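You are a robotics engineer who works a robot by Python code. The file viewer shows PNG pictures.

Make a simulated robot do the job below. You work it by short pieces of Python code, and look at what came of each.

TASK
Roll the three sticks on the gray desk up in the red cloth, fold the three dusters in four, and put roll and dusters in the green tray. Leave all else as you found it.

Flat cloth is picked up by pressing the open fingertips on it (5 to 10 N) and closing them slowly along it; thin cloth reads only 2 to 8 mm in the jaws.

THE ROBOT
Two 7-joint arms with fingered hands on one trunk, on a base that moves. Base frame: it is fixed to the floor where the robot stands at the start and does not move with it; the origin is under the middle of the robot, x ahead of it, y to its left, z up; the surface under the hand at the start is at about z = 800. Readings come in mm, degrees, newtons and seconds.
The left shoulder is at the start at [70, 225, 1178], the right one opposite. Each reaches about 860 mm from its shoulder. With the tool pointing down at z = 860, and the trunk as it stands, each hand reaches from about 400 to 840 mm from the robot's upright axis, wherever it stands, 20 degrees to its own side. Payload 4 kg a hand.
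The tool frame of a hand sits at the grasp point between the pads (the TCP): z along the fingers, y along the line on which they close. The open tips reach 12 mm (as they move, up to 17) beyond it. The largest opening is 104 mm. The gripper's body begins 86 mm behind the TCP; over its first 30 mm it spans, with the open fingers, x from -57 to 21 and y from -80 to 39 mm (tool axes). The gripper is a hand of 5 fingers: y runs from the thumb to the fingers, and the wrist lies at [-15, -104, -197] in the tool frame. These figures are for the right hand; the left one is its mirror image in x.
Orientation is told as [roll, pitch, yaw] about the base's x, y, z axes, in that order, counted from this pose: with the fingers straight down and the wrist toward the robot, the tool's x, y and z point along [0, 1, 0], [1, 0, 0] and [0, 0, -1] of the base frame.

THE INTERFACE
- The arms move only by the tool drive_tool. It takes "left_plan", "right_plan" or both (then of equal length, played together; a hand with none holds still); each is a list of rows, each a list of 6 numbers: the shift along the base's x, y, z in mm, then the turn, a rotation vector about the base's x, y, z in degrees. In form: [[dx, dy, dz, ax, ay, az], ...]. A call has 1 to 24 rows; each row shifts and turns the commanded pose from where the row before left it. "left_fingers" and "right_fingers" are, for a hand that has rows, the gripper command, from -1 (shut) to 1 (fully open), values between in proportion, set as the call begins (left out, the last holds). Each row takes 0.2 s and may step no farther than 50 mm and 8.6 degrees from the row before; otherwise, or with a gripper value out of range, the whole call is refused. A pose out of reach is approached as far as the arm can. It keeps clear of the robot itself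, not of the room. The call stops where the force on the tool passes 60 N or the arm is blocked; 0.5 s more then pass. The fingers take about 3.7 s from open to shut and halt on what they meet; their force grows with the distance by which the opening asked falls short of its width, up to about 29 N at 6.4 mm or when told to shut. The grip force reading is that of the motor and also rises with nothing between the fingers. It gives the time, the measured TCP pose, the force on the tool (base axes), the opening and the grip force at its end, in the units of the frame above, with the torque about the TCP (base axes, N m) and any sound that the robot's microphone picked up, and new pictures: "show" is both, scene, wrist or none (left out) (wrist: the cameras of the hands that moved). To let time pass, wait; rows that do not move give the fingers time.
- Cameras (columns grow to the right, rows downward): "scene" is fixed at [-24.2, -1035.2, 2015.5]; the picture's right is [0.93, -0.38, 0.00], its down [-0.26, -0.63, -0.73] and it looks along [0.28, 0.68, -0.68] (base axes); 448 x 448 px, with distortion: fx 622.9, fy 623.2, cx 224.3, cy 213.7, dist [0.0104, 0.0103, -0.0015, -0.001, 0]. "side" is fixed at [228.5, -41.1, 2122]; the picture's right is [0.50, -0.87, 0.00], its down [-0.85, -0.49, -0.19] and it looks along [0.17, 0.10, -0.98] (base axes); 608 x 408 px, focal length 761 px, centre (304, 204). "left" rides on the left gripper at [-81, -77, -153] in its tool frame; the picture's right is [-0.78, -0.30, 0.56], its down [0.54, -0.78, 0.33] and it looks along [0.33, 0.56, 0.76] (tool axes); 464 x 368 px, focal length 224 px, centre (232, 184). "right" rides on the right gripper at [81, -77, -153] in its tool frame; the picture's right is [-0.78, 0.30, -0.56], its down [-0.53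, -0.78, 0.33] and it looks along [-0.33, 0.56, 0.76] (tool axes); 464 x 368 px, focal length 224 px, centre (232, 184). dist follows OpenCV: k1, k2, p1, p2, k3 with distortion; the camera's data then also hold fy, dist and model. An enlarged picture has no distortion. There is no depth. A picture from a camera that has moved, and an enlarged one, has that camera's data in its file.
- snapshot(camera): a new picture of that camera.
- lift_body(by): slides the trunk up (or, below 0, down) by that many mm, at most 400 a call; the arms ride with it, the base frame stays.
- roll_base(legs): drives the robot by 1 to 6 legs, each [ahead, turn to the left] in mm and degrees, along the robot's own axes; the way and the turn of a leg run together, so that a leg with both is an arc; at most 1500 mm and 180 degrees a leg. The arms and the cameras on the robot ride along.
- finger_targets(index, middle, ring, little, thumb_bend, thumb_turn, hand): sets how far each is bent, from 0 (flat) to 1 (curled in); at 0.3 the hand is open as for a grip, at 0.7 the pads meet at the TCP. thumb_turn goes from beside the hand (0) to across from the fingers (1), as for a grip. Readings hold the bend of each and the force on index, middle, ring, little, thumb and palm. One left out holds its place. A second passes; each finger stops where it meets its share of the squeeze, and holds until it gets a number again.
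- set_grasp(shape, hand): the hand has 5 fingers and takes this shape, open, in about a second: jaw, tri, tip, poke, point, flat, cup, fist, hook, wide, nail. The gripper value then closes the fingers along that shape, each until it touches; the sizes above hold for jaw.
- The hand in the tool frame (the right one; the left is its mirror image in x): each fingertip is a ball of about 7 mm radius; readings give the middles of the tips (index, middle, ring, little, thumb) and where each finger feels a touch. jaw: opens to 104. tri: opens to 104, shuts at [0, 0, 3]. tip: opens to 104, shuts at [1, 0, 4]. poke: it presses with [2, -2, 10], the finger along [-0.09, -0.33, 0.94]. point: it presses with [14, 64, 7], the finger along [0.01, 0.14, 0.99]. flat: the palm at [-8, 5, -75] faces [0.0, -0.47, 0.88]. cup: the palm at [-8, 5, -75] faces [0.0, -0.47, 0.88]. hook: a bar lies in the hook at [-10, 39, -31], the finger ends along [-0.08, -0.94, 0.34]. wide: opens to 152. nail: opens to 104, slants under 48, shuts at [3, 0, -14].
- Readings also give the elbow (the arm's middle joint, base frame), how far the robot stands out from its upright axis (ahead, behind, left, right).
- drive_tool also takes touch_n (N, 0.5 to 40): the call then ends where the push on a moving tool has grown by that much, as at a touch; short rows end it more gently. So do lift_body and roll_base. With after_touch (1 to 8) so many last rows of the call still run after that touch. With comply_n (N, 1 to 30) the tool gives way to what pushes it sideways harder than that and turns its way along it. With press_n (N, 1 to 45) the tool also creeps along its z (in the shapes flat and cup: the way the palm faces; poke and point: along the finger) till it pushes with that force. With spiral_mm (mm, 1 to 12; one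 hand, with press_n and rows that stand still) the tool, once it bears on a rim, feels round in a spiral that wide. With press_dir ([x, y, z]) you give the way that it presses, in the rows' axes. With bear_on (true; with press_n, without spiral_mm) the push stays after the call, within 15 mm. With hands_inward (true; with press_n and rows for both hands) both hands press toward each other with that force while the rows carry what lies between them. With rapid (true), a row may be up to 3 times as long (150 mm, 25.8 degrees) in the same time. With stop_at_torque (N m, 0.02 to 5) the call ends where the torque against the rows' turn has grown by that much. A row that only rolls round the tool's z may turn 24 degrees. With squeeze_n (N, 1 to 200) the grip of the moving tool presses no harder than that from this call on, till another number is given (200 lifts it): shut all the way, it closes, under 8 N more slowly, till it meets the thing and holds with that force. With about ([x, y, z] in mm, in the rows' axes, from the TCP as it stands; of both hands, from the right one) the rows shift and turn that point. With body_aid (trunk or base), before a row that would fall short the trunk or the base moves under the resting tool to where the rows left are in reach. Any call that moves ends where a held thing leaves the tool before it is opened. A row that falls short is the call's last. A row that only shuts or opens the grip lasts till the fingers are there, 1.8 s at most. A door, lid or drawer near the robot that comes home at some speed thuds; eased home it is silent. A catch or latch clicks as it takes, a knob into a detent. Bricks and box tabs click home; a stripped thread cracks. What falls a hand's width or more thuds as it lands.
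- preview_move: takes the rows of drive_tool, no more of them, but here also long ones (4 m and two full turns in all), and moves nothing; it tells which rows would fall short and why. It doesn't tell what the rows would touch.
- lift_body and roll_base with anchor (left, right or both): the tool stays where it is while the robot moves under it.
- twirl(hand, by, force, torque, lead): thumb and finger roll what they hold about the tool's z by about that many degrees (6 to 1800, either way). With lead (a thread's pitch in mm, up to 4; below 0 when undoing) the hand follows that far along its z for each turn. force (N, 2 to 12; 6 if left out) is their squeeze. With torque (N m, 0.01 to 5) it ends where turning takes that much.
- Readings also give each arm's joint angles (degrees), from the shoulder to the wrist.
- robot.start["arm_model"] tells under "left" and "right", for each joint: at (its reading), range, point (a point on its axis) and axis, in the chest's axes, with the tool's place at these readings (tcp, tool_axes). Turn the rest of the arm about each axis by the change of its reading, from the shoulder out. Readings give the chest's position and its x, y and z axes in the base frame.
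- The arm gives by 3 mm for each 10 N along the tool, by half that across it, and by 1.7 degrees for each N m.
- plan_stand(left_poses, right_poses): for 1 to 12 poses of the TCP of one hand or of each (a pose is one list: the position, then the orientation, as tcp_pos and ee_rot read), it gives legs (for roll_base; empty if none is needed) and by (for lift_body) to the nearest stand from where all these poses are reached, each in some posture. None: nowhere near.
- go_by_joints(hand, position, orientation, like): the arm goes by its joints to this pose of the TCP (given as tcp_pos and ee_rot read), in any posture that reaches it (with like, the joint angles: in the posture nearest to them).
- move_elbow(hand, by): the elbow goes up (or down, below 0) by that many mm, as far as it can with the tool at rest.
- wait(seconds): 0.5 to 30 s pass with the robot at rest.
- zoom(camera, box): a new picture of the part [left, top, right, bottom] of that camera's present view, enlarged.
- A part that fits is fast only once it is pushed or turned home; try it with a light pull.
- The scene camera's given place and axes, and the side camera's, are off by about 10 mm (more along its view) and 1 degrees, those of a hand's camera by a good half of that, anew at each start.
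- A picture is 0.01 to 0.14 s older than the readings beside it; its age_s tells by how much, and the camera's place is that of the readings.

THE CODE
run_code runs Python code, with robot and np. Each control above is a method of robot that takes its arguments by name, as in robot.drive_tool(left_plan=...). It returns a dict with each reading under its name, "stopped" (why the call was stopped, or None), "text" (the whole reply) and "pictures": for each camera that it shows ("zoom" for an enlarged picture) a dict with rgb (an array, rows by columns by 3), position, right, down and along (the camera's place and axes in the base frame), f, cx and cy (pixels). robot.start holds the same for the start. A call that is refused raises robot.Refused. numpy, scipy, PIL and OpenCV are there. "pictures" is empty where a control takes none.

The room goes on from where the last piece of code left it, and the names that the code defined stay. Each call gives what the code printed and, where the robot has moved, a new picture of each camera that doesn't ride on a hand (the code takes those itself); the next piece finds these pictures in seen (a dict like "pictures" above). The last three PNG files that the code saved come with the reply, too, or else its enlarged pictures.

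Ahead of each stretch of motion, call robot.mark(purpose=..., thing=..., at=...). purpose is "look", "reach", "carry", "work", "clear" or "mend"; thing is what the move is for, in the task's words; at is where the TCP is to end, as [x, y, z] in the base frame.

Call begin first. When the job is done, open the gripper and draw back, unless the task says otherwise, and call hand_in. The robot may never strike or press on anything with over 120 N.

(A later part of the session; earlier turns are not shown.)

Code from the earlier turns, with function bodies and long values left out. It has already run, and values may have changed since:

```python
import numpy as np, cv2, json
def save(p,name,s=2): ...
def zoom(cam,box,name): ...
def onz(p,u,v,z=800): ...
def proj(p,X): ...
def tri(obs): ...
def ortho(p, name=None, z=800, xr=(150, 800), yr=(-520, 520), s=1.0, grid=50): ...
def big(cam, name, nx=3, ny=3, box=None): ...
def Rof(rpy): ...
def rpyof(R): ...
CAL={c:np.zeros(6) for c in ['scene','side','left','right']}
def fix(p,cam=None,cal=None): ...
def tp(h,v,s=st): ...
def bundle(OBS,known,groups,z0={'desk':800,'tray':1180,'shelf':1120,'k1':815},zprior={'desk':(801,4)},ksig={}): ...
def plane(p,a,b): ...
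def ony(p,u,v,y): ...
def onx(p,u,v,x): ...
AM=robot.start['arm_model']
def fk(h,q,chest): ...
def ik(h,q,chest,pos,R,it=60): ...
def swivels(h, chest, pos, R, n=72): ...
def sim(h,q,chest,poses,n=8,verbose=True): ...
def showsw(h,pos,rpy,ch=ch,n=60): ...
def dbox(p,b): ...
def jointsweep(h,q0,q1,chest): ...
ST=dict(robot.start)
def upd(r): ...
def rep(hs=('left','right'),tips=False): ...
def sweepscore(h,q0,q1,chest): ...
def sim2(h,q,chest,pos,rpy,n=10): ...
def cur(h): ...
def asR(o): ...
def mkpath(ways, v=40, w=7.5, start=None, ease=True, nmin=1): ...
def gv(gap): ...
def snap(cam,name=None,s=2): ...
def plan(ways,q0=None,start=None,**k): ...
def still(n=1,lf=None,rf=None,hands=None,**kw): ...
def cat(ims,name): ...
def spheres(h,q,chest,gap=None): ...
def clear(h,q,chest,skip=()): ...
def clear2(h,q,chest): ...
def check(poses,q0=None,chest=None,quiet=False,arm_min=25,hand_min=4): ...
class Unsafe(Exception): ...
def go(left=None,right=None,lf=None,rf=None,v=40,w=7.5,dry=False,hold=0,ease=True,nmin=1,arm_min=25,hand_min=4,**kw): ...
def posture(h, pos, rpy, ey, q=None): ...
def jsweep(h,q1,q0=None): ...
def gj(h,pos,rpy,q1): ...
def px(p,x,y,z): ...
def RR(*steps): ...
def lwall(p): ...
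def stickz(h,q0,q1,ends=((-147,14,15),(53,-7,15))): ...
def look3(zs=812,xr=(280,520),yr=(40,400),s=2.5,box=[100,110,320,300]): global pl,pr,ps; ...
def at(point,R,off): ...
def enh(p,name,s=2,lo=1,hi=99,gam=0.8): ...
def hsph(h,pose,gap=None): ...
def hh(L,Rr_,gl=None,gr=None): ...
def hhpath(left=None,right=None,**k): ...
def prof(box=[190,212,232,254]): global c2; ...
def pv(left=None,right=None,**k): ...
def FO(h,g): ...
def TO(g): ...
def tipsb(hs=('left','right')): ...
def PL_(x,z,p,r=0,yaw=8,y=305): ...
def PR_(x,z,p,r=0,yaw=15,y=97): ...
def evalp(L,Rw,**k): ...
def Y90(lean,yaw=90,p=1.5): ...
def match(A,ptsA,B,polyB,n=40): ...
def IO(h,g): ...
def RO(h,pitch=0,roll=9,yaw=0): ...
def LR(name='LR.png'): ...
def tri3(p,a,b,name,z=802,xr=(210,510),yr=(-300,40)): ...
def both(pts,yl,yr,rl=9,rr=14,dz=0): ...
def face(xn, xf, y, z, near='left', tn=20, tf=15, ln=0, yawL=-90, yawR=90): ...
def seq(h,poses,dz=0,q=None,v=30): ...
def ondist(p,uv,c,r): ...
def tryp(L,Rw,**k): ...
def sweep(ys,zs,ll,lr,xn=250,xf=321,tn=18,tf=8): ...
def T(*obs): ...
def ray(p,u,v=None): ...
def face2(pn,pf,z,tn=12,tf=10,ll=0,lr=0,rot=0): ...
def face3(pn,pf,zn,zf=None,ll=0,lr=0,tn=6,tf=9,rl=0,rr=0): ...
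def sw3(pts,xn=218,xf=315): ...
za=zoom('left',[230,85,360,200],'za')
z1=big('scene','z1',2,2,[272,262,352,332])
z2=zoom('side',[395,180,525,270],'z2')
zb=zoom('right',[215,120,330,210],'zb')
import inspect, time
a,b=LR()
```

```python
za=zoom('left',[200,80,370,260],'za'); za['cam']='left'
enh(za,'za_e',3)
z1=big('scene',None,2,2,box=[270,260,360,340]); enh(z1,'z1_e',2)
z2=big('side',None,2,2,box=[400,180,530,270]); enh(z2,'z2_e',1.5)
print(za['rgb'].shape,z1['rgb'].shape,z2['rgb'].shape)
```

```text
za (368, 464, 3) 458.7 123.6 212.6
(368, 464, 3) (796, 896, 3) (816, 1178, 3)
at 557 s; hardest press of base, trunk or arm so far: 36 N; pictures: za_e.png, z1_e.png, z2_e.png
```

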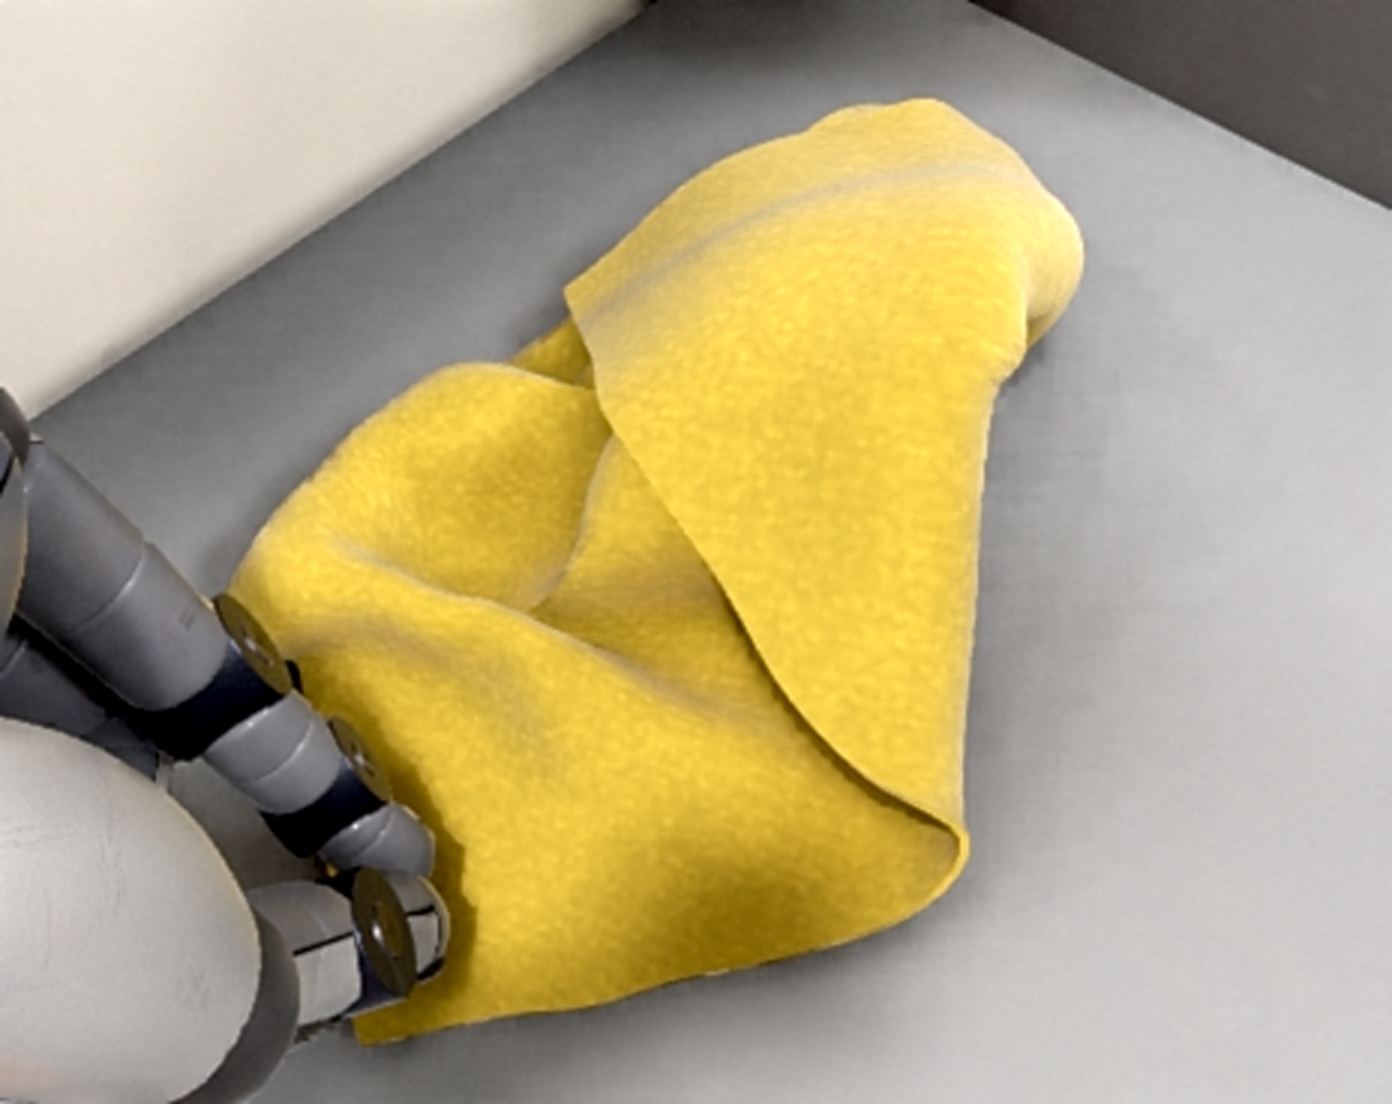

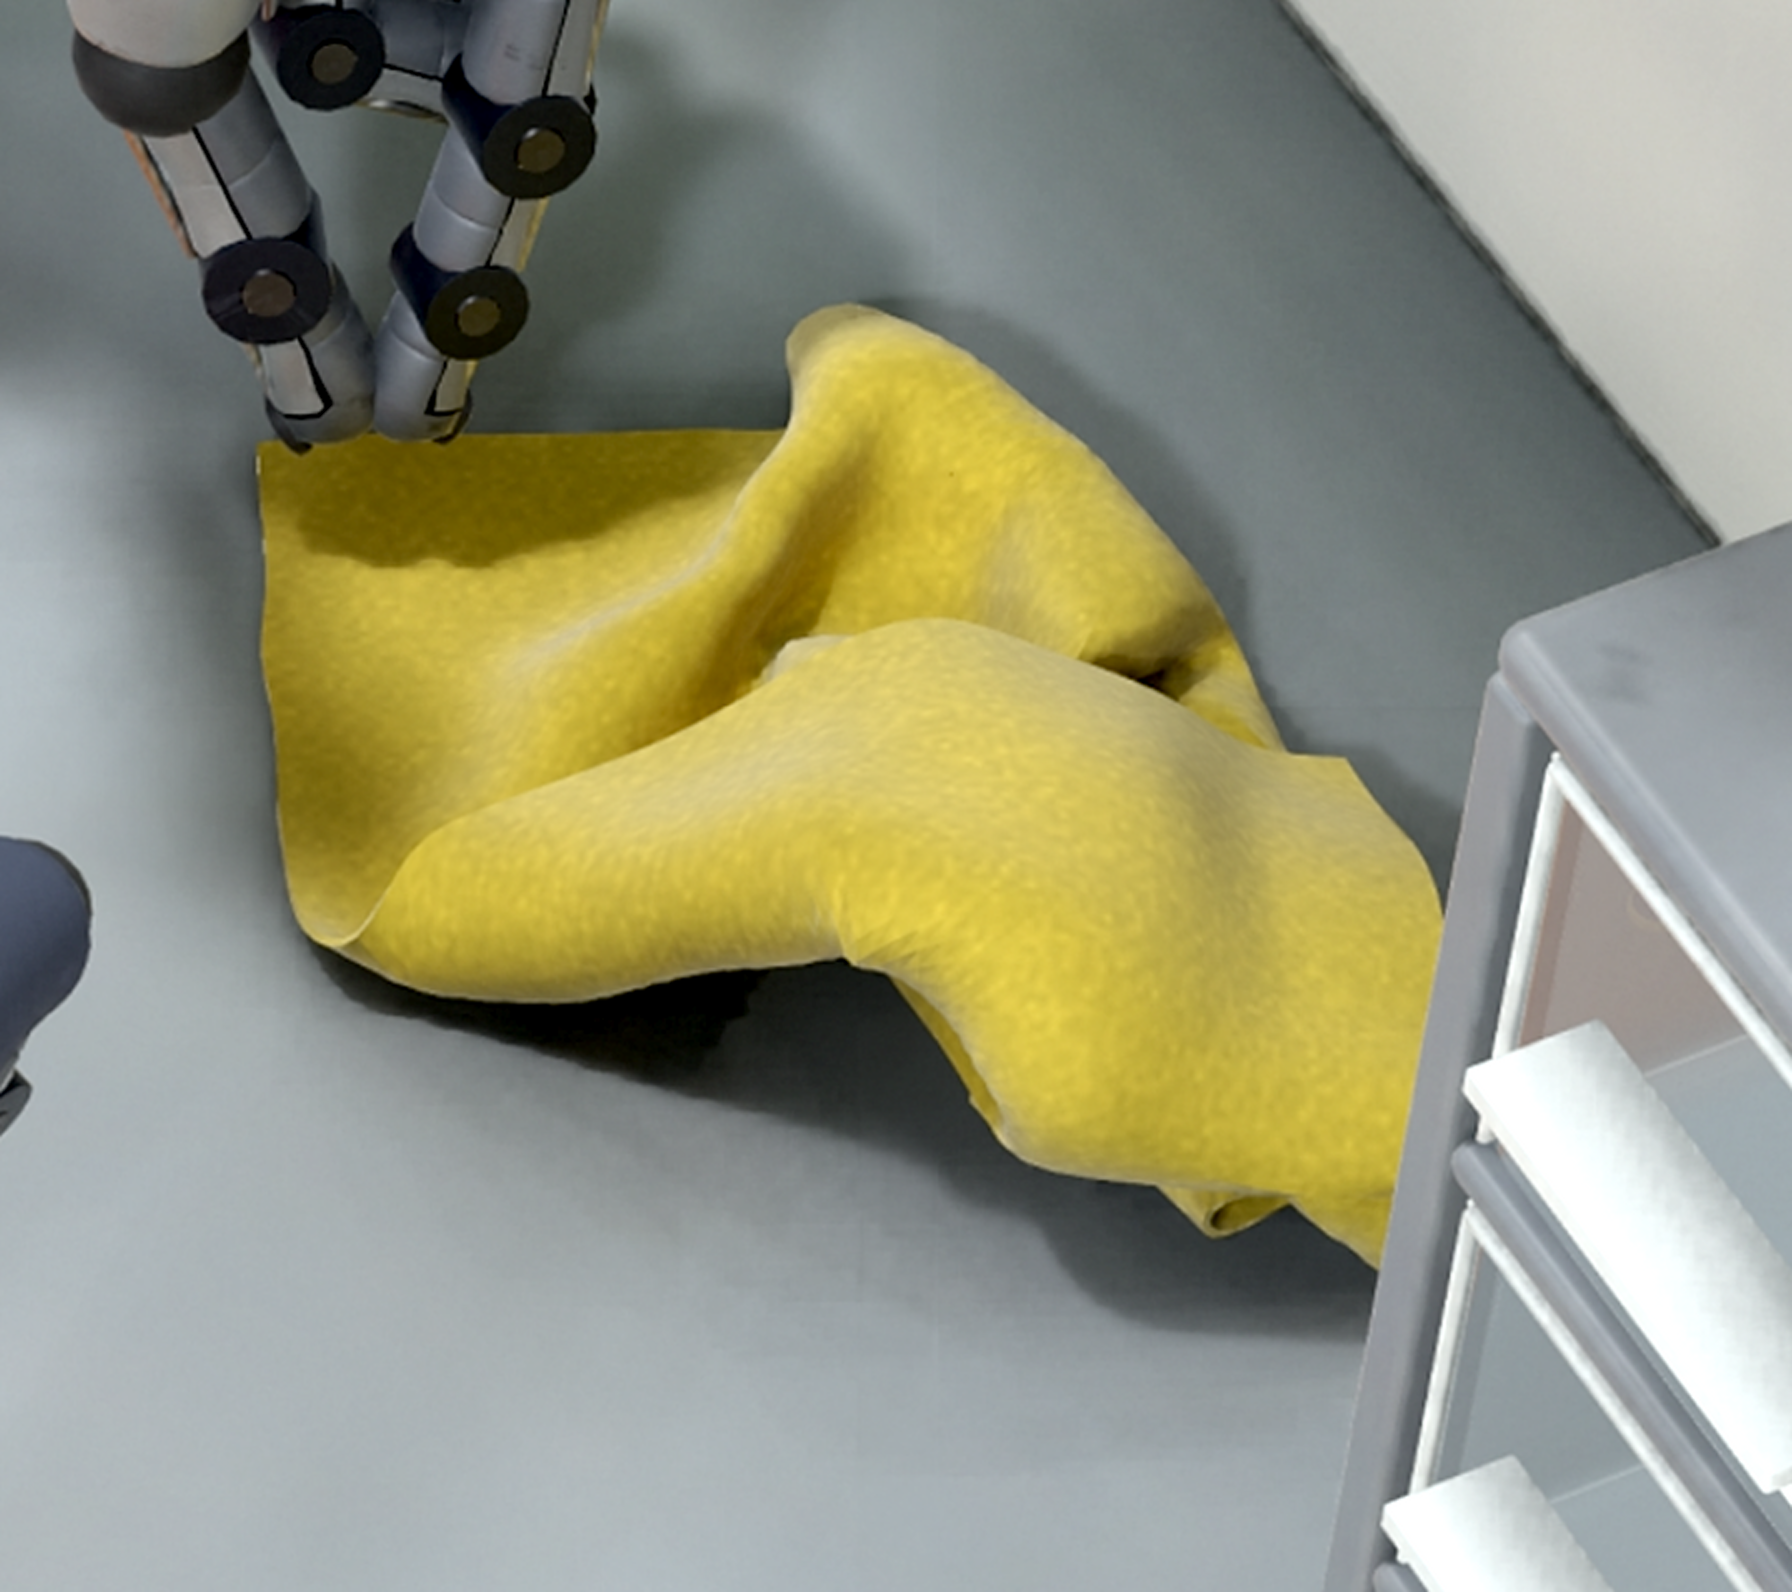

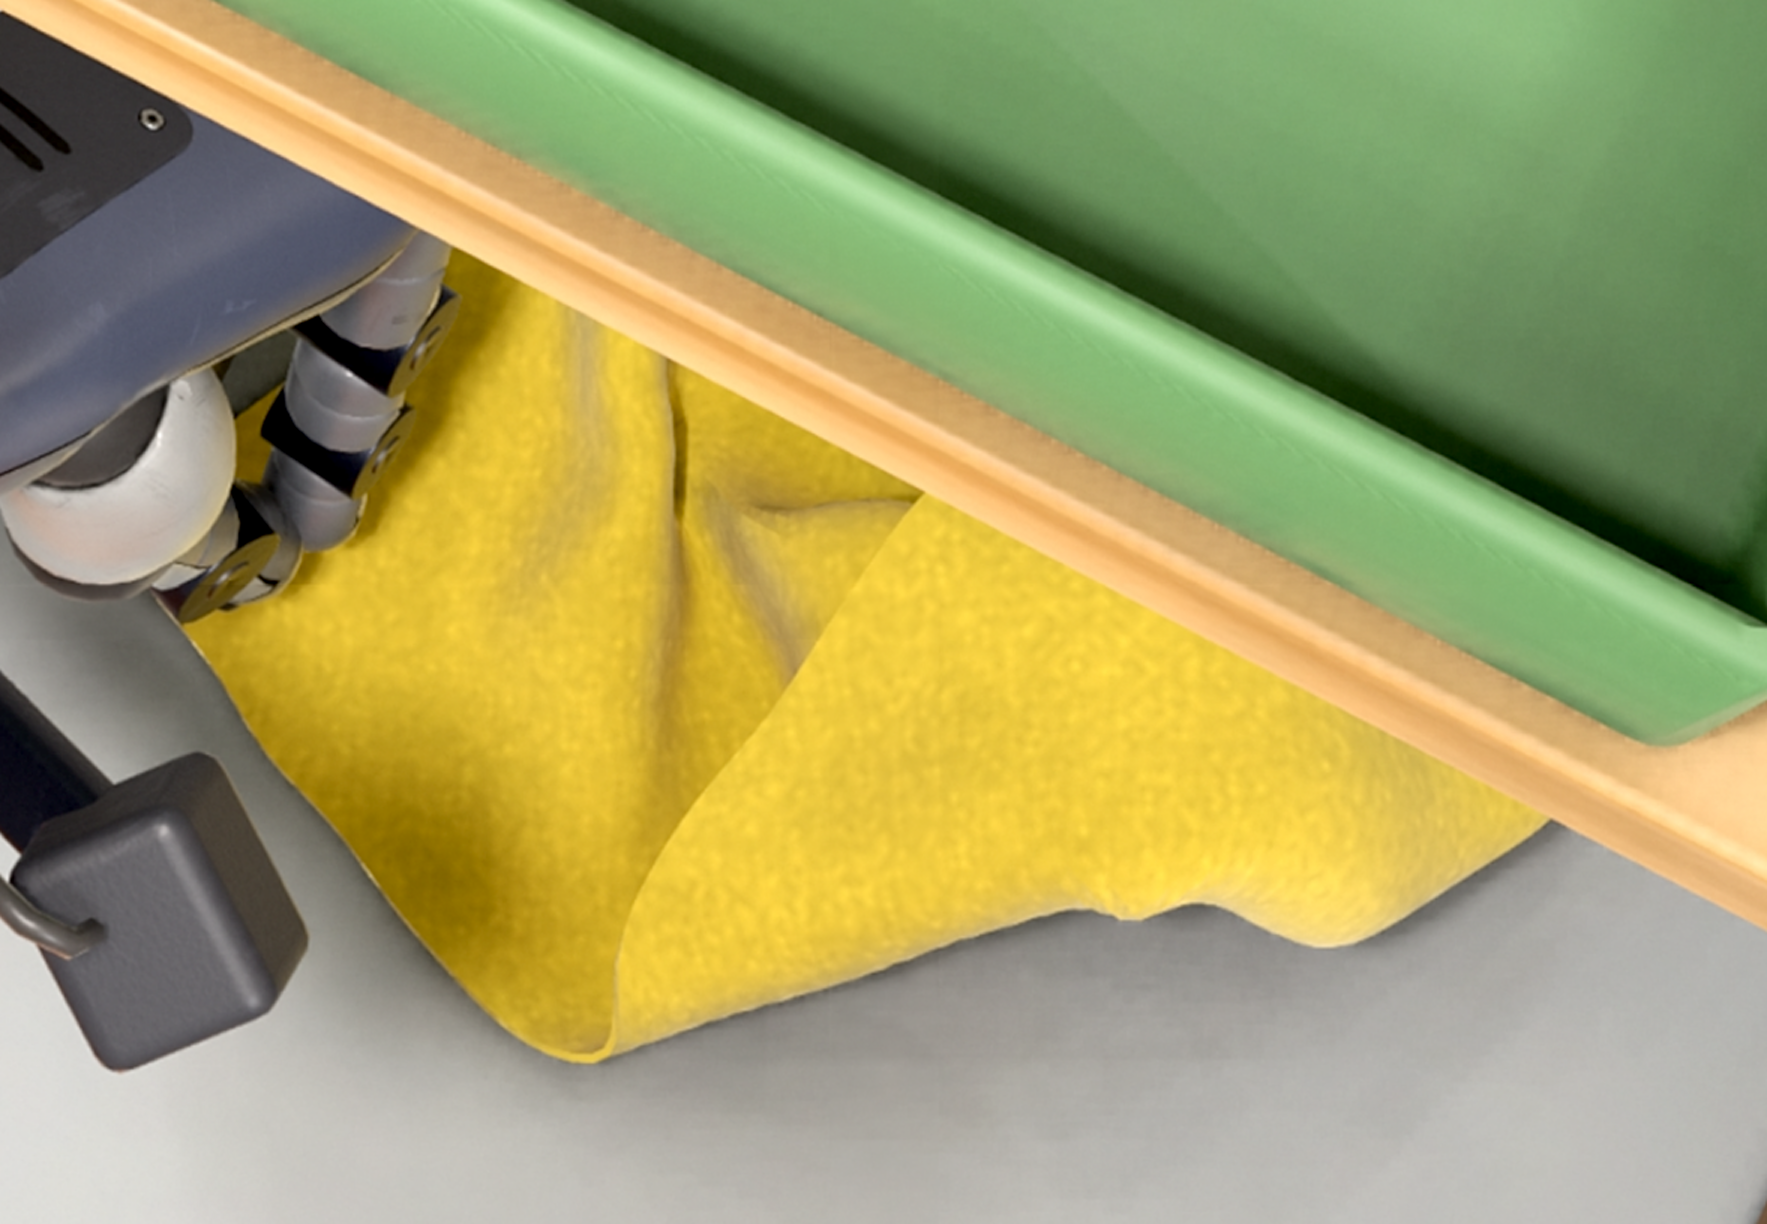

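```python
A=fix(za); S=fix(z1); D=fix(z2)
print('Y1',T((A,(565/3,291/3)),(S,(1345/2,758/2))))
print('loop',T((A,(962/3,850/3)),(S,(345/2,942/2)),(D,(597/1.5,1058/1.5))))
print('kink',T((A,(1012/3,372/3)),(S,(848/2,958/2)),(D,(1128/1.5,918/1.5))))
print('Y0',onz(S,(258/2,443/2),802))
edgeS=np.array([(345,942),(380,900),(420,845),(480,810),(600,770),(720,715),(800,665),(860,632),(930,618),(1000,630),(1080,660),(1170,697),(1230,738),(1290,755),(1345,758)])/2
ptsA=np.array([(955,822),(880,785),(800,715),(740,615),(680,520),(640,465),(605,412),(590,355),(566,292)])/3
print(match(A,ptsA,S,edgeS))
e2S=np.array([(1345,758),(1370,800),(1420,860),(1443,915)])/2
p2A=np.array([(600,262),(650,215),(700,172),(760,146)])/3
print(match(A,p2A,S,e2S))
```

```text
Y1 (array([ 637.4, -205.8,  825.3]), [12.5, 12.5])
loop (array([ 507.9, -187.7,  843. ]), [15.1, 6.6, 12.4])
kink (array([ 551.9, -234.4,  859.1]), [16.0, 11.0, 14.0])
Traceback (most recent call last):
  File "code275", line 5, in <module>
    print('Y0',onz(S,(258/2,443/2),802))
               ~~~^^^^^^^^^^^^^^^^^^^^^
  File "code3", line 14, in onz
    o,d=ray(p,u,v); return o+d*(z-o[2])/d[2]
        ~~~^^^^^^^
  File "code225", line 4, in ray
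    d=np.array(p['right'])*(u-p['cx'])/p['f']+np.array(p['down'])*(v-p['cy'])/p['f']+np.array(p['along']); return np.array(p['position'],float),d/np.linalg.norm(d)
                            ~^~~~~~~~
TypeError: unsupported operand type(s) for -: 'tuple' and 'float'
at 557 s; hardest press of base, trunk or arm so far: 36 N; pictures: none, as the robot has not moved
```

```python
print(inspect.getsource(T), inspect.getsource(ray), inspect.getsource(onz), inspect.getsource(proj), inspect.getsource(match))
print(CAL)
print('loop SD',T((S,(345/2,942/2)),(D,(597/1.5,1058/1.5))))
print('loop AD',T((A,(962/3,850/3)),(D,(597/1.5,1058/1.5))))
print('loop AS',T((A,(962/3,850/3)),(S,(345/2,942/2))))
print('kink SD',T((S,(848/2,958/2)),(D,(1128/1.5,918/1.5))))
print('kink AD',T((A,(1012/3,372/3)),(D,(1128/1.5,918/1.5))))
print('Y0',onz(S,258/2,443/2,802), onz(A,358/3,1042/3,802))
tipsb(['left'])
p,R=cur('left'); R=asR(R)
for t in ST['left_fingertips']:
    P=p+R@np.array(t); print(P.round(1), proj(A,P)*3, proj(S,P)*2, proj(D,P)*1.5)
print({k:za[k] for k in za if k!='rgb'}); print({k:a[k] for k in a if k!='rgb'})
```

```text
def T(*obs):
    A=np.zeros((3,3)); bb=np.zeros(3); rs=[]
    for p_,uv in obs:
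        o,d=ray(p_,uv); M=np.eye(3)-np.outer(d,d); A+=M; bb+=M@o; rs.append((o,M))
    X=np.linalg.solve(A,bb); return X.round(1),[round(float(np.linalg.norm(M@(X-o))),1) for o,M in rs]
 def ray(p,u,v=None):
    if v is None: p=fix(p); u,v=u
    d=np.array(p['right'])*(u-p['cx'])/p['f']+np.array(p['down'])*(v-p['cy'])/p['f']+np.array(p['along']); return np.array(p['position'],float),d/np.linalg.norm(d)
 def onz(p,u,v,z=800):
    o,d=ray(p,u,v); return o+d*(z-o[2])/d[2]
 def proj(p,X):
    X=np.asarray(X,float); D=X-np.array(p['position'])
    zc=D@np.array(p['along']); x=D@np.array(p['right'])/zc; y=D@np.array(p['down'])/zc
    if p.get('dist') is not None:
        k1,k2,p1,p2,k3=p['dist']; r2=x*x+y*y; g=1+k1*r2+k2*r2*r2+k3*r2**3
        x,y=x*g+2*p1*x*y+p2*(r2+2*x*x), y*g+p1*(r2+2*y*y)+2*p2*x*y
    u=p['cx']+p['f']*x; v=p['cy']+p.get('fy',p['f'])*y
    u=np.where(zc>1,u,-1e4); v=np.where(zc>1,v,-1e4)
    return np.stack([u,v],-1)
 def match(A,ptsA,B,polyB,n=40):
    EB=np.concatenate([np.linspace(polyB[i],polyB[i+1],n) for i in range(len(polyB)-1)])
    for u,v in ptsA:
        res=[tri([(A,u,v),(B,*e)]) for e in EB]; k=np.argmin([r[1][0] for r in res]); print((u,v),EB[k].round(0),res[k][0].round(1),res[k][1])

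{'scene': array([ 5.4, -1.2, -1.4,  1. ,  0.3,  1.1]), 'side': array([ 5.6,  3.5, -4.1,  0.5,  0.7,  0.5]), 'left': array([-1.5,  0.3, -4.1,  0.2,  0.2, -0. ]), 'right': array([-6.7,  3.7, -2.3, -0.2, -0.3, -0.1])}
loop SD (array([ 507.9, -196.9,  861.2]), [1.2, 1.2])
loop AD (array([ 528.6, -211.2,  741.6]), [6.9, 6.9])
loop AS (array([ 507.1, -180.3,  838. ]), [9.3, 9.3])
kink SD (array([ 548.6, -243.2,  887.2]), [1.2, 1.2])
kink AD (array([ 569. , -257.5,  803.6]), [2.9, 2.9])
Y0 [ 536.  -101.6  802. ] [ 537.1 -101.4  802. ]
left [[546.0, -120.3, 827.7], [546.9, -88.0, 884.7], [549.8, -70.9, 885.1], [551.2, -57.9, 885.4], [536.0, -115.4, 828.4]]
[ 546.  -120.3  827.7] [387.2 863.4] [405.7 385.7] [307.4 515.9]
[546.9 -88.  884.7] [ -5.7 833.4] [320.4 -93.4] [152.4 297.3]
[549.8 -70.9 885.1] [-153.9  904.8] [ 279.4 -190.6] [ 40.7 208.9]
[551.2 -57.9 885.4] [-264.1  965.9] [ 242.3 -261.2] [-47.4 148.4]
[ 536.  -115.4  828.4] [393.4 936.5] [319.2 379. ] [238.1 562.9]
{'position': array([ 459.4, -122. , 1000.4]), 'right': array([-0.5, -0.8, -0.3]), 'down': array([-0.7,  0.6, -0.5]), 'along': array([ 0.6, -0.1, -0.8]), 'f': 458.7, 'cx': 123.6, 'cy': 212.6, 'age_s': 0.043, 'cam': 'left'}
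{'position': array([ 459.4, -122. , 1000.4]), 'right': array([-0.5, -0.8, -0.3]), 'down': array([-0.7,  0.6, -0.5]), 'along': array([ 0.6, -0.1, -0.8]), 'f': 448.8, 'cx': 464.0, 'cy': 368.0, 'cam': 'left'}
at 557 s; hardest press of base, trunk or arm so far: 36 N; pictures: none, as the robot has not moved
```

```python
print('Y1',T((za,(565/3,291/3)),(z1,(1345/2,758/2))))
print('loop',T((za,(962/3,850/3)),(z1,(345/2,942/2)),(z2,(597/1.5,1058/1.5))))
print('kink',T((za,(1012/3,372/3)),(z1,(848/2,958/2)),(z2,(1128/1.5,918/1.5))))
edgeS=np.array([(345,942),(380,900),(420,845),(480,810),(600,770),(720,715),(800,665),(860,632),(930,618),(1000,630),(1080,660),(1170,697),(1230,738),(1290,755),(1345,758)])/2
ptsA=np.array([(955,822),(880,785),(800,715),(740,615),(680,520),(640,465),(605,412),(590,355),(566,292)])/3
match(A,ptsA,S,edgeS)
e2S=np.array([(1345,758),(1370,800),(1420,860),(1443,915)])/2
p2A=np.array([(600,262),(650,215),(700,172),(760,146)])/3
match(A,p2A,S,e2S)
print('right end',onz(A,1080/3,260/3,815),onz(A,920/3,100/3,815))
print('hump', T((za,(450/3,365/3)),(z1,(1200/2,590/2))), T((za,(260/3,540/3)),(z1,(850/2,305/2))))
```

```text
Y1 (array([ 632.5, -210.7,  810.9]), [0.3, 0.3])
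loop (array([ 504.9, -186.3,  811.1]), [0.4, 0.9, 0.7])
kink (array([ 547.2, -232.9,  838.7]), [0.4, 0.8, 1.1])
(np.float64(318.3333333333333), np.float64(274.0)) [187. 454.] [ 507.2 -186.9  816.6] [0.0, 0.0]
(np.float64(293.3333333333333), np.float64(261.6666666666667)) [212. 422.] [ 516.4 -182.2  819.4] [0.0, 0.0]
(np.float64(266.6666666666667), np.float64(238.33333333333334)) [262. 398.] [ 531.1 -181.   820.1] [0.0, 0.0]
(np.float64(246.66666666666666), np.float64(205.0)) [325. 374.] [ 547.1 -183.7  824.8] [0.1, 0.1]
(np.float64(226.66666666666666), np.float64(173.33333333333334)) [385. 342.] [ 562.5 -185.5  831.5] [0.1, 0.1]
(np.float64(213.33333333333334), np.float64(155.0)) [422. 321.] [ 572.2 -185.9  835.4] [0.0, 0.0]
(np.float64(201.66666666666666), np.float64(137.33333333333334)) [465. 309.] [ 583.3 -187.9  836.7] [0.0, 0.0]
(np.float64(196.66666666666666), np.float64(118.33333333333333)) [535. 328.] [ 599.4 -195.9  830.5] [0.0, 0.0]
(np.float64(188.66666666666666), np.float64(97.33333333333333)) [665. 379.] [ 630.8 -210.3  811.8] [0.0, 0.0]
(np.float64(200.0), np.float64(87.33333333333333)) [683. 397.] [ 630.7 -218.5  813.7] [0.0, 0.0]
(np.float64(216.66666666666666), np.float64(71.66666666666667)) [694. 411.] [ 627.  -228.3  820.8] [0.0, 0.0]
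(np.float64(233.33333333333334), np.float64(57.333333333333336)) [711. 432.] [ 625.  -238.7  825. ] [0.0, 0.0]
(np.float64(253.33333333333334), np.float64(48.666666666666664)) [722. 458.] [ 621.1 -248.6  827.2] [0.8, 0.8]
right end [ 569.5 -273.1  815. ] [ 618.3 -284.3  815. ]
hump (array([ 627.9, -182.4,  815.9]), [0.3, 0.3]) (array([ 603.6, -133.5,  832.1]), [1.1, 1.1])
at 557 s; hardest press of base, trunk or arm so far: 36 N; pictures: none, as the robot has not moved
```

```python
print(AM['left']['range'])
Lw=[((520,-90,875),RO('left',-8,24,-8))]
for z in (900,960):
  for y in (-60,0):
    for (pi,ro,ya) in [(-10,60,20),(-10,80,30),(-10,80,50),(-20,100,40)]:
        print(z,y,pi,ro,ya,end=' ')
        print(evalp(Lw+[((440,y,z),RO('left',pi,ro,ya))],None))
print('R')
seq('right',[((490,-225,880),RO('right',-15,9,42)),((527,-196,820),RO('right',-18,9,42)),((490,-150,920),RO('right',-18,20,20)),((440,-100,1010),RO('right',-18,30,0))])
```

```text
[[-66.0, 170.0], [-23.0, 147.0], [-147.0, 147.0], [2.0, 144.0], [-164.0, 164.0], [-115.0, 115.0], [-172.0, 172.0]]
900 -60 -10 60 20 {'left': (63, 82, 313, 26, np.float64(0.0))}
900 -60 -10 80 30 {'left': (53, 59, 307, 20, np.float64(0.0))}
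900 -60 -10 80 50 {'left': (59, 59, 294, 16, np.float64(0.0))}
900 -60 -20 100 40 {'left': (-2, -24, 305, 2, np.float64(0.0))}
900 0 -10 60 20 {'left': (26, 82, 350, 26, np.float64(0.0))}
900 0 -10 80 30 {'left': (43, 59, 333, 26, np.float64(0.0))}
900 0 -10 80 50 {'left': (60, 59, 317, 21, np.float64(0.0))}
900 0 -20 100 40 {'left': (-5, -24, 326, 12, np.float64(0.0))}
960 -60 -10 60 20 {'left': (54, 80, 323, 26, np.float64(0.0))}
960 -60 -10 80 30 {'left': (61, 80, 316, 26, np.float64(0.0))}
960 -60 -10 80 50 {'left': (77, 79, 299, 22, np.float64(0.0))}
960 -60 -20 100 40 {'left': (42, 36, 312, 1, np.float64(0.0))}
960 0 -10 60 20 {'left': (12, 80, 364, 25, np.float64(0.0))}
960 0 -10 80 30 {'left': (32, 80, 344, 25, np.float64(0.0))}
960 0 -10 80 50 {'left': (52, 79, 325, 25, np.float64(0.0))}
960 0 -20 100 40 {'left': (38, 36, 336, 12, np.float64(0.0))}
R
   right [ 490 -225  880] q [ 53.  49. -63.  76. 105. -39. -37.] elb [ 119. -461. 1089.] err 0.0 mg 38 arm 129 ('fore0.8', 'cab') hand 44 ('hand13', 'cab')
   right [ 527 -196  820] q [ 50.  36. -59.  58. 110. -38. -53.] elb [ 147. -405. 1049.] err 0.0 mg 54 arm 100 ('fore0.8', 'cab') hand 37 ('hand14', 'cab')
   right [ 490 -150  920] q [ 59.  50. -73.  92.  67. -25.  26.] elb [ 126. -464. 1105.] err 0.0 mg 52 arm 108 ('fore0.8', 'cab') hand 48 ('hand14', 'cab')
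   right [ 440 -100 1010] q [ 50.  48. -57. 116.  31. -50.  74.] elb [ 113. -460. 1077.] err 0.0 mg 28 arm 155 ('fore0.8', 'shelf') hand 75 ('hand9', 'shelf')
at 557 s; hardest press of base, trunk or arm so far: 36 N; pictures: none, as the robot has not moved
```

```python
robot.mark(purpose='reach',thing='yellow duster (raised fold)',at=[527,-196,820])
Lw=[((520,-90,875),RO('left',-8,26,-6)),((450,10,915),RO('left',-10,55,30))]
Rw=[((440,-245,905),RO('right',-11,9,41)),((508,-210,875),RO('right',-16,9,42))]
print(evalp(Lw,Rw))
r=go(Lw,Rw)
upd(robot.set_grasp(shape='tri',hand='right'))
rep(tips=True)
a,b=LR()
```

```text
{'left': (36, 74, 340, 23, np.float64(0.0)), 'right': (114, 37, -444, 40, np.float64(0.0)), 'hh': (103, 15, 7)}
t 561.0 stopped None chest [-141.4, -0.0, 1218.5]
left [450.3, 10.6, 914.7] [-55.0, -10.0, 30.0] F [1.3, 0.0, -0.6] gap 0.0 grip 3.1 ff [0.0, 0.1, 0.0, 0.1, 0.0, 0.0] 
   q [25.7, 23.3, -51.3, 105.5, -15.9, -51.4, 113.4] elbow [74.0, 341.0, 945.0] clear 35 ('fore0.0', 'lwall')
   tips [[-3.2, 2.7, 4.2], [8.3, -3.8, -48.8], [24.8, -7.5, -57.0], [37.4, -7.7, -62.6], [1.2, -8.8, 2.0]] bend [0.69, 0.94, 0.96, 0.97, 0.7, 1.0]
right [508.2, -209.5, 875.1] [8.9, -15.9, 41.5] F [0.2, -0.8, 4.3] gap 94.6 grip 0.0 ff [0.0, 0.1, 0.0, 0.0, 0.0, 0.0] 
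   q [53.8, 44.7, -62.7, 71.6, 103.6, -38.6, -37.7] elbow [133.0, -445.0, 1080.0] clear 41 ('hand13', 'cab')
   tips [[8.8, 55.3, 4.1], [-8.6, 56.5, 4.2], [-24.9, -6.9, -56.9], [-36.1, -8.1, -61.8], [0.2, -58.3, 1.9]] bend [0.32, 0.33, 0.95, 0.96, 0.35, 0.98]
at 567 s; hardest press of base, trunk or arm so far: 36 N; pictures: scene, side, LR.png
```

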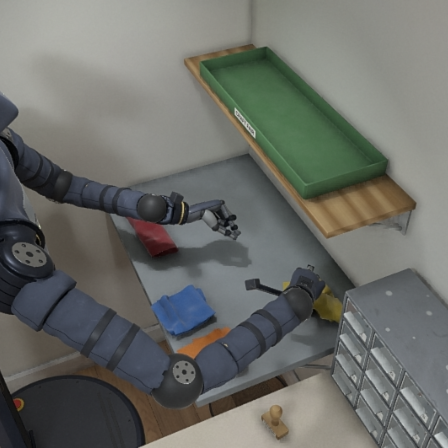

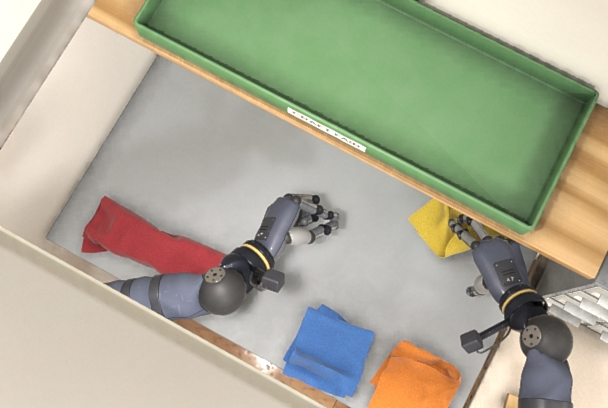

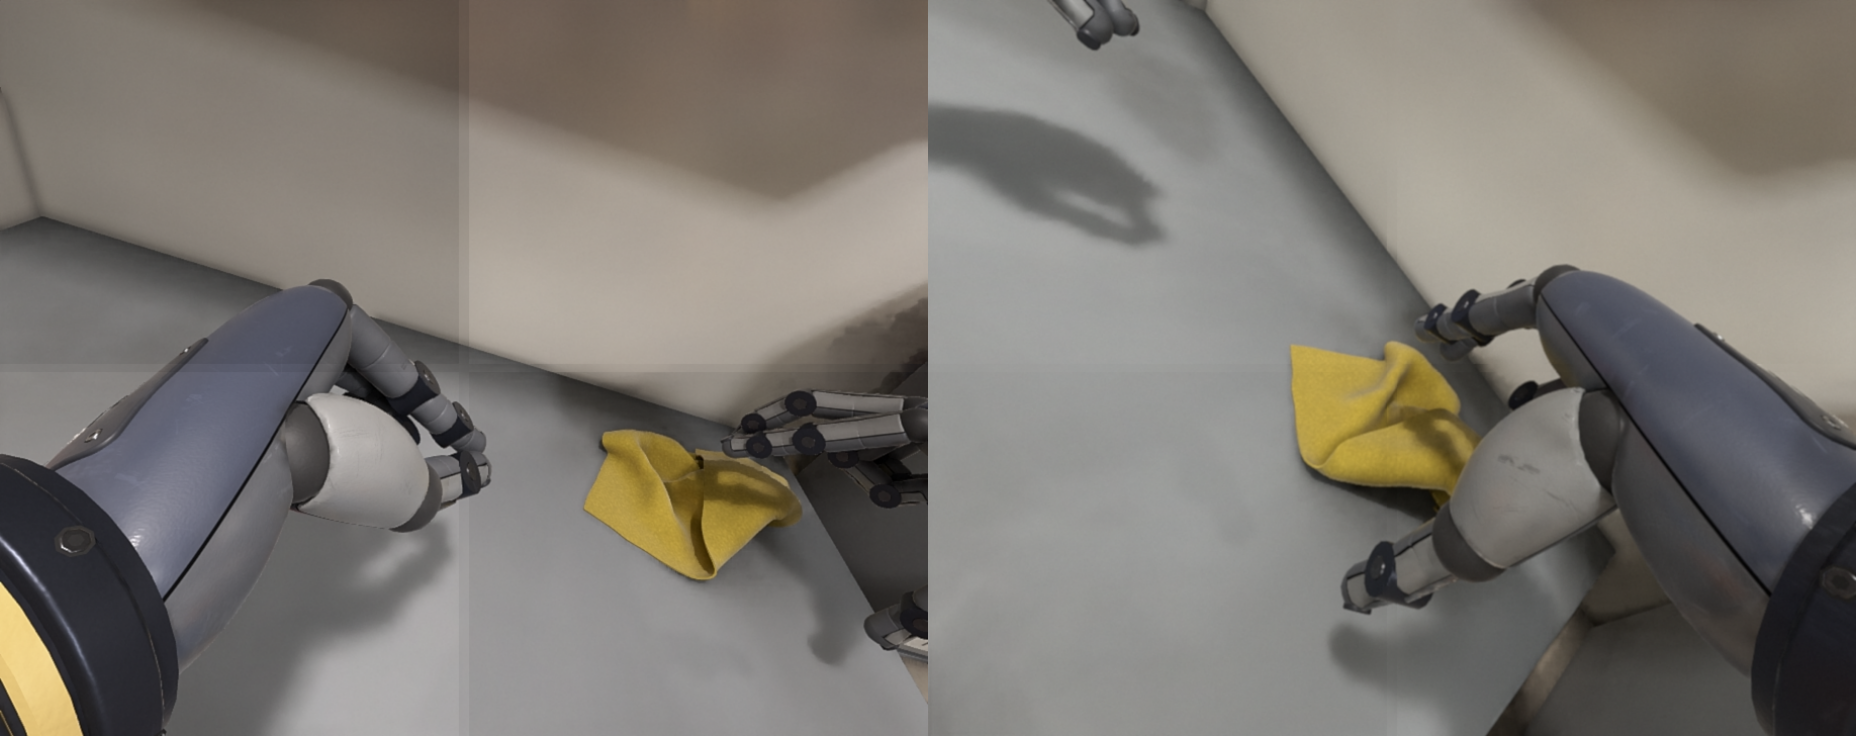

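```python
upd(robot.set_grasp(shape='tri',hand='left'))
Rw=[((524,-199,848),RO('right',-17,9,42)),((528,-196,820),RO('right',-18,9,42))]
r=go(None,Rw,rf=gv(42),nmin=12,hand_min=-5)
rep(['right'],tips=True); tipsb(['right'])
a,b=LR()
```

```text
{'right_touch': [None, None, None, None, [-5.4, -30.9, 10.7]]}
t 573.0 stopped None chest [-141.7, 0.1, 1218.6]
right [527.5, -196.5, 821.1] [9.0, -18.2, 42.2] F [0.6, -0.9, 4.7] gap 43.5 grip 0.1 ff [0.0, 0.0, 0.0, 0.1, 2.0, 0.1] 
   q [49.3, 35.6, -57.3, 57.9, 108.6, -38.7, -53.0] elbow [146.0, -404.0, 1045.0] clear 36 ('hand14', 'cab')
   tips [[8.6, 28.3, 3.6], [-9.3, 27.5, 4.1], [-24.9, -6.9, -56.9], [-37.3, -7.5, -60.9], [-0.2, -28.8, 3.2]] bend [0.54, 0.54, 0.95, 0.96, 0.52, 1.0]
right [[541.8, -171.3, 827.8], [553.9, -184.1, 824.5], [533.0, -236.7, 868.6], [540.8, -247.0, 870.4], [507.8, -214.0, 809.1]]
at 573 s; hardest press of base, trunk or arm so far: 36 N; pictures: scene, side, LR.png
```

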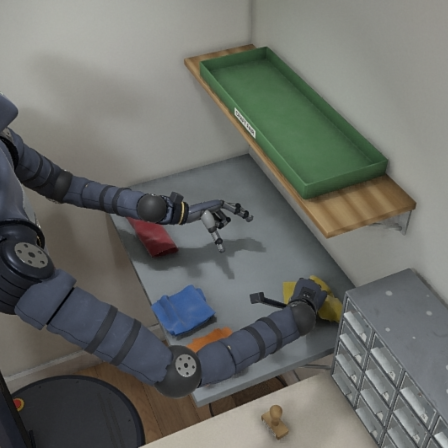

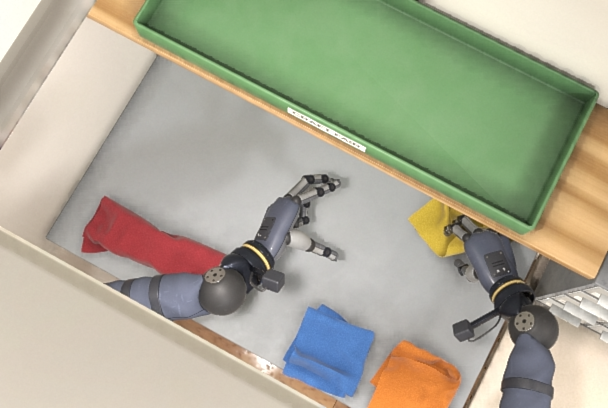

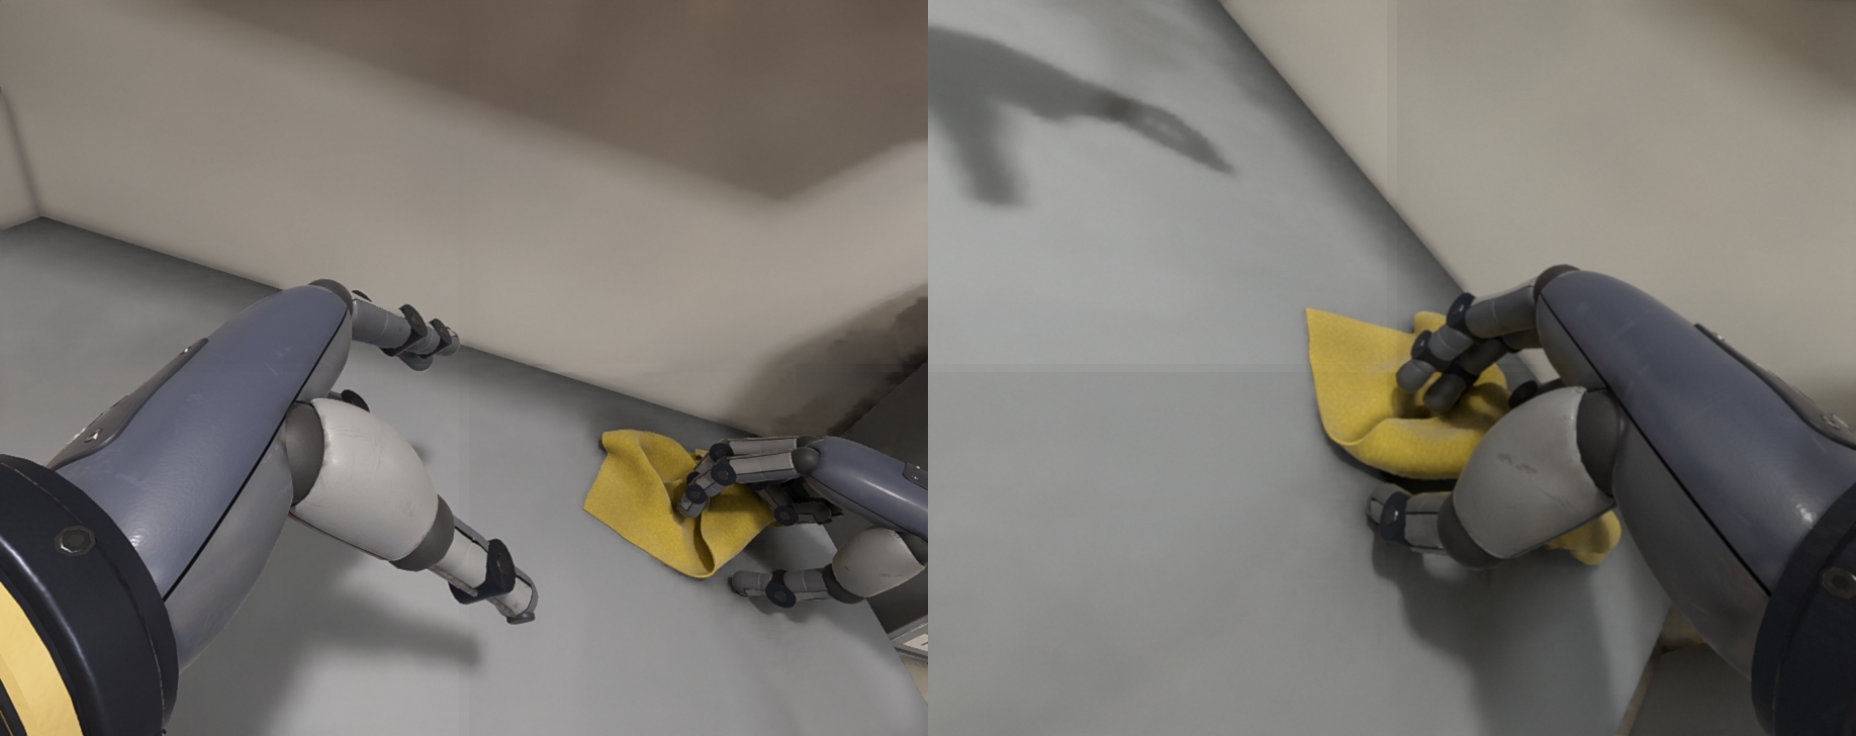

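```python
rows=[[0,0,0,0,0,0]]*2+[[0.3,0.3,-0.9,0,0,0]]*6+[[0]*6]*3
r=upd(robot.drive_tool(right_plan=rows,right_fingers=-1,squeeze_n=14))
rep(['right'],tips=True); tipsb(['right'])
a,b=LR()
```

```text
t 577.8 stopped None chest [-141.8, 0.2, 1218.5]
right [528.9, -194.3, 816.4] [9.0, -18.2, 42.2] F [-0.1, 0.0, 4.5] gap 0.0 grip 13.9 ff [0.1, 0.0, 0.0, 0.1, 2.2, 0.0] 
   q [49.1, 34.7, -57.0, 56.6, 108.7, -38.8, -54.0] elbow [147.0, -399.0, 1043.0] clear 35 ('hand14', 'cab')
   tips [[10.4, -0.3, 4.0], [-7.2, 1.8, 4.5], [-24.9, -4.4, -65.0], [-36.7, -5.9, -69.6], [1.9, -10.2, 4.2]] bend [0.7, 0.71, 1.0, 1.0, 0.7, 1.0]
right [[521.9, -185.9, 814.1], [535.8, -196.7, 811.7], [535.2, -235.5, 872.3], [541.8, -246.2, 874.4], [520.9, -198.1, 809.6]]
at 578 s; hardest press of base, trunk or arm so far: 36 N; pictures: scene, side, LR.png
```

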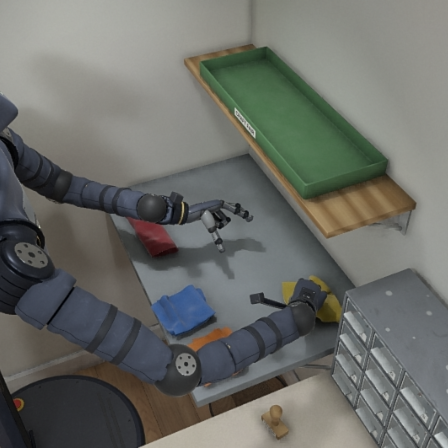

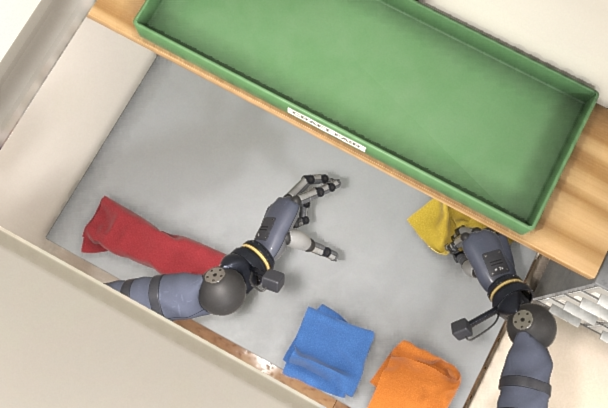

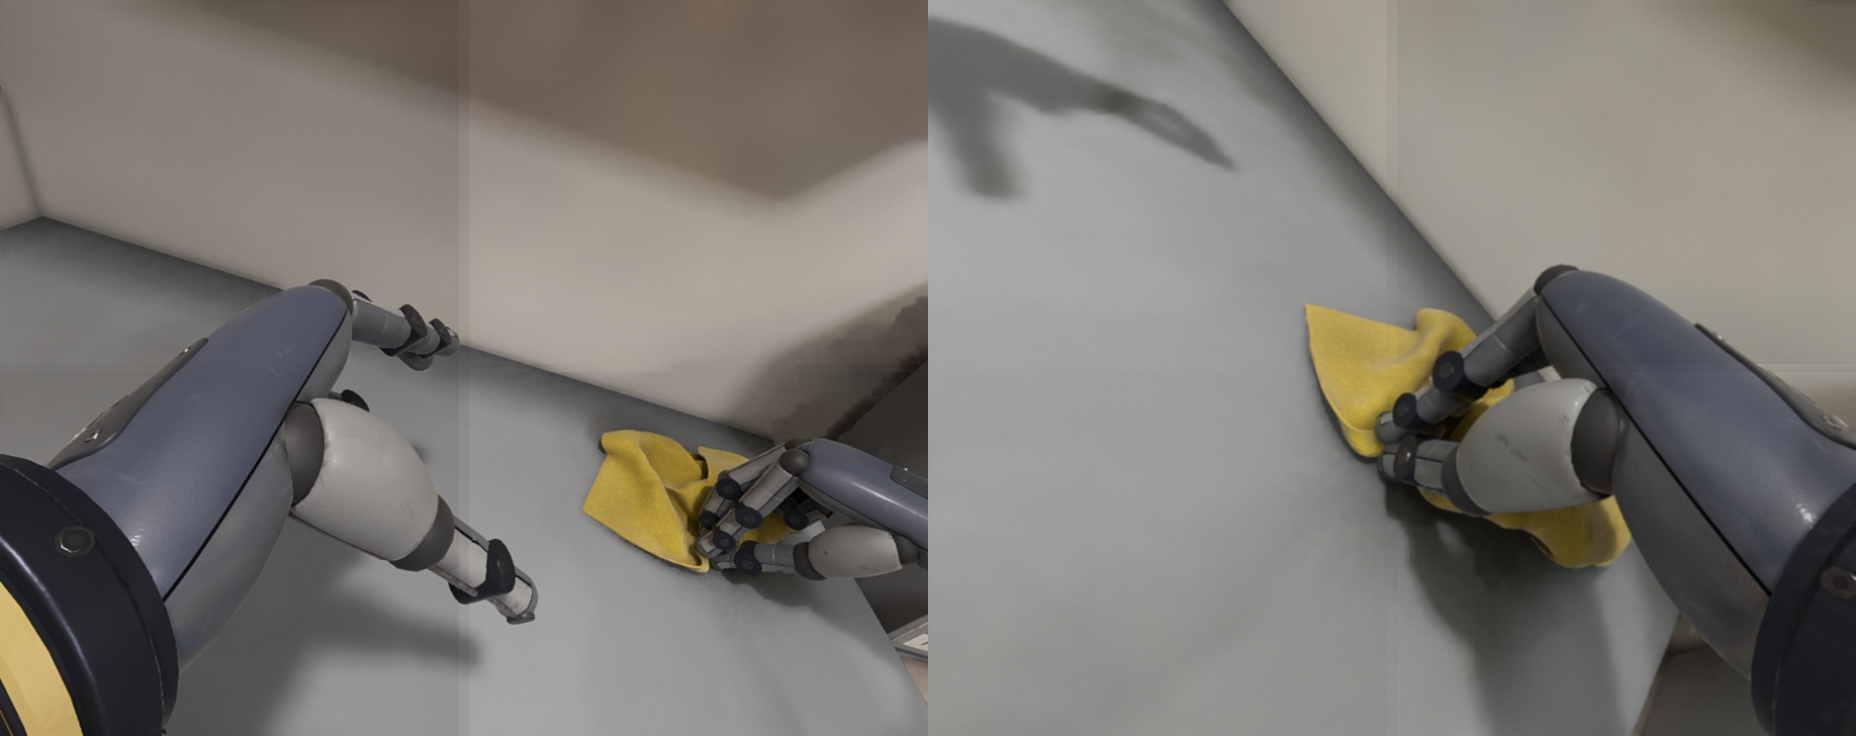

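```python
robot.mark(purpose='carry',thing='yellow duster (present its corner to the left hand)',at=[455,-130,985])
Rw=[((520,-188,870),RO('right',-17,10,38)),((455,-130,985),RO('right',-14,18,15))]
Lw=[((450,12,916),RO('left',-10,57,30)),((440,15,925),RO('left',-10,65,32))]
print(evalp(Lw,Rw))
r=go(Lw,Rw,lf=gv(44),v=25,hand_min=-5)
rep(tips=True)
a,b=LR(); z1=big('scene',None,2,2,box=[210,200,340,330]); enh(z1,'z1_e',1.5)
```

```text
{'left': (33, 114, 343, 37, np.float64(0.0)), 'right': (102, 41, -414, 37, np.float64(0.0)), 'hh': (128, 4, 0)}
t 580.1 stopped None chest [-141.4, -0.1, 1218.3]
left [440.2, 14.6, 924.8] [-64.9, -9.8, 31.8] F [2.0, 0.5, 0.0] gap 42.4 grip 0.1 ff [0.0, 0.0, 0.0, 0.0, 0.0, 0.0] 
   q [19.4, 23.7, -47.4, 106.7, -24.6, -42.5, 122.5] elbow [44.0, 344.0, 932.0] clear 32 ('fore0.0', 'lwall')
   tips [[-8.2, 28.7, 3.7], [8.8, 28.5, 4.0], [24.8, -7.8, -54.9], [36.5, -7.4, -62.0], [0.6, -29.2, 2.9]] bend [0.53, 0.54, 0.95, 0.96, 0.55, 1.0]
right [455.2, -129.9, 983.5] [18.1, -14.0, 15.3] F [1.6, -1.0, 1.8] gap 0.0 grip 6.2 ff [0.0, 0.1, 0.0, 0.1, 0.1, 0.0] 
   q [60.7, 51.0, -66.9, 106.6, 51.9, -44.1, 48.0] elbow [125.0, -470.0, 1117.0] clear 71 ('hand12', 'shelf')
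   tips [[9.3, 0.0, 3.0], [-7.2, 1.8, 4.5], [-24.9, -4.4, -65.0], [-36.7, -5.9, -69.6], [0.8, -8.8, 3.1]] bend [0.71, 0.71, 1.0, 1.0, 0.7, 1.0]
at 583 s; hardest press of base, trunk or arm so far: 36 N; pictures: scene, side, LR.png, z1_e.png
```

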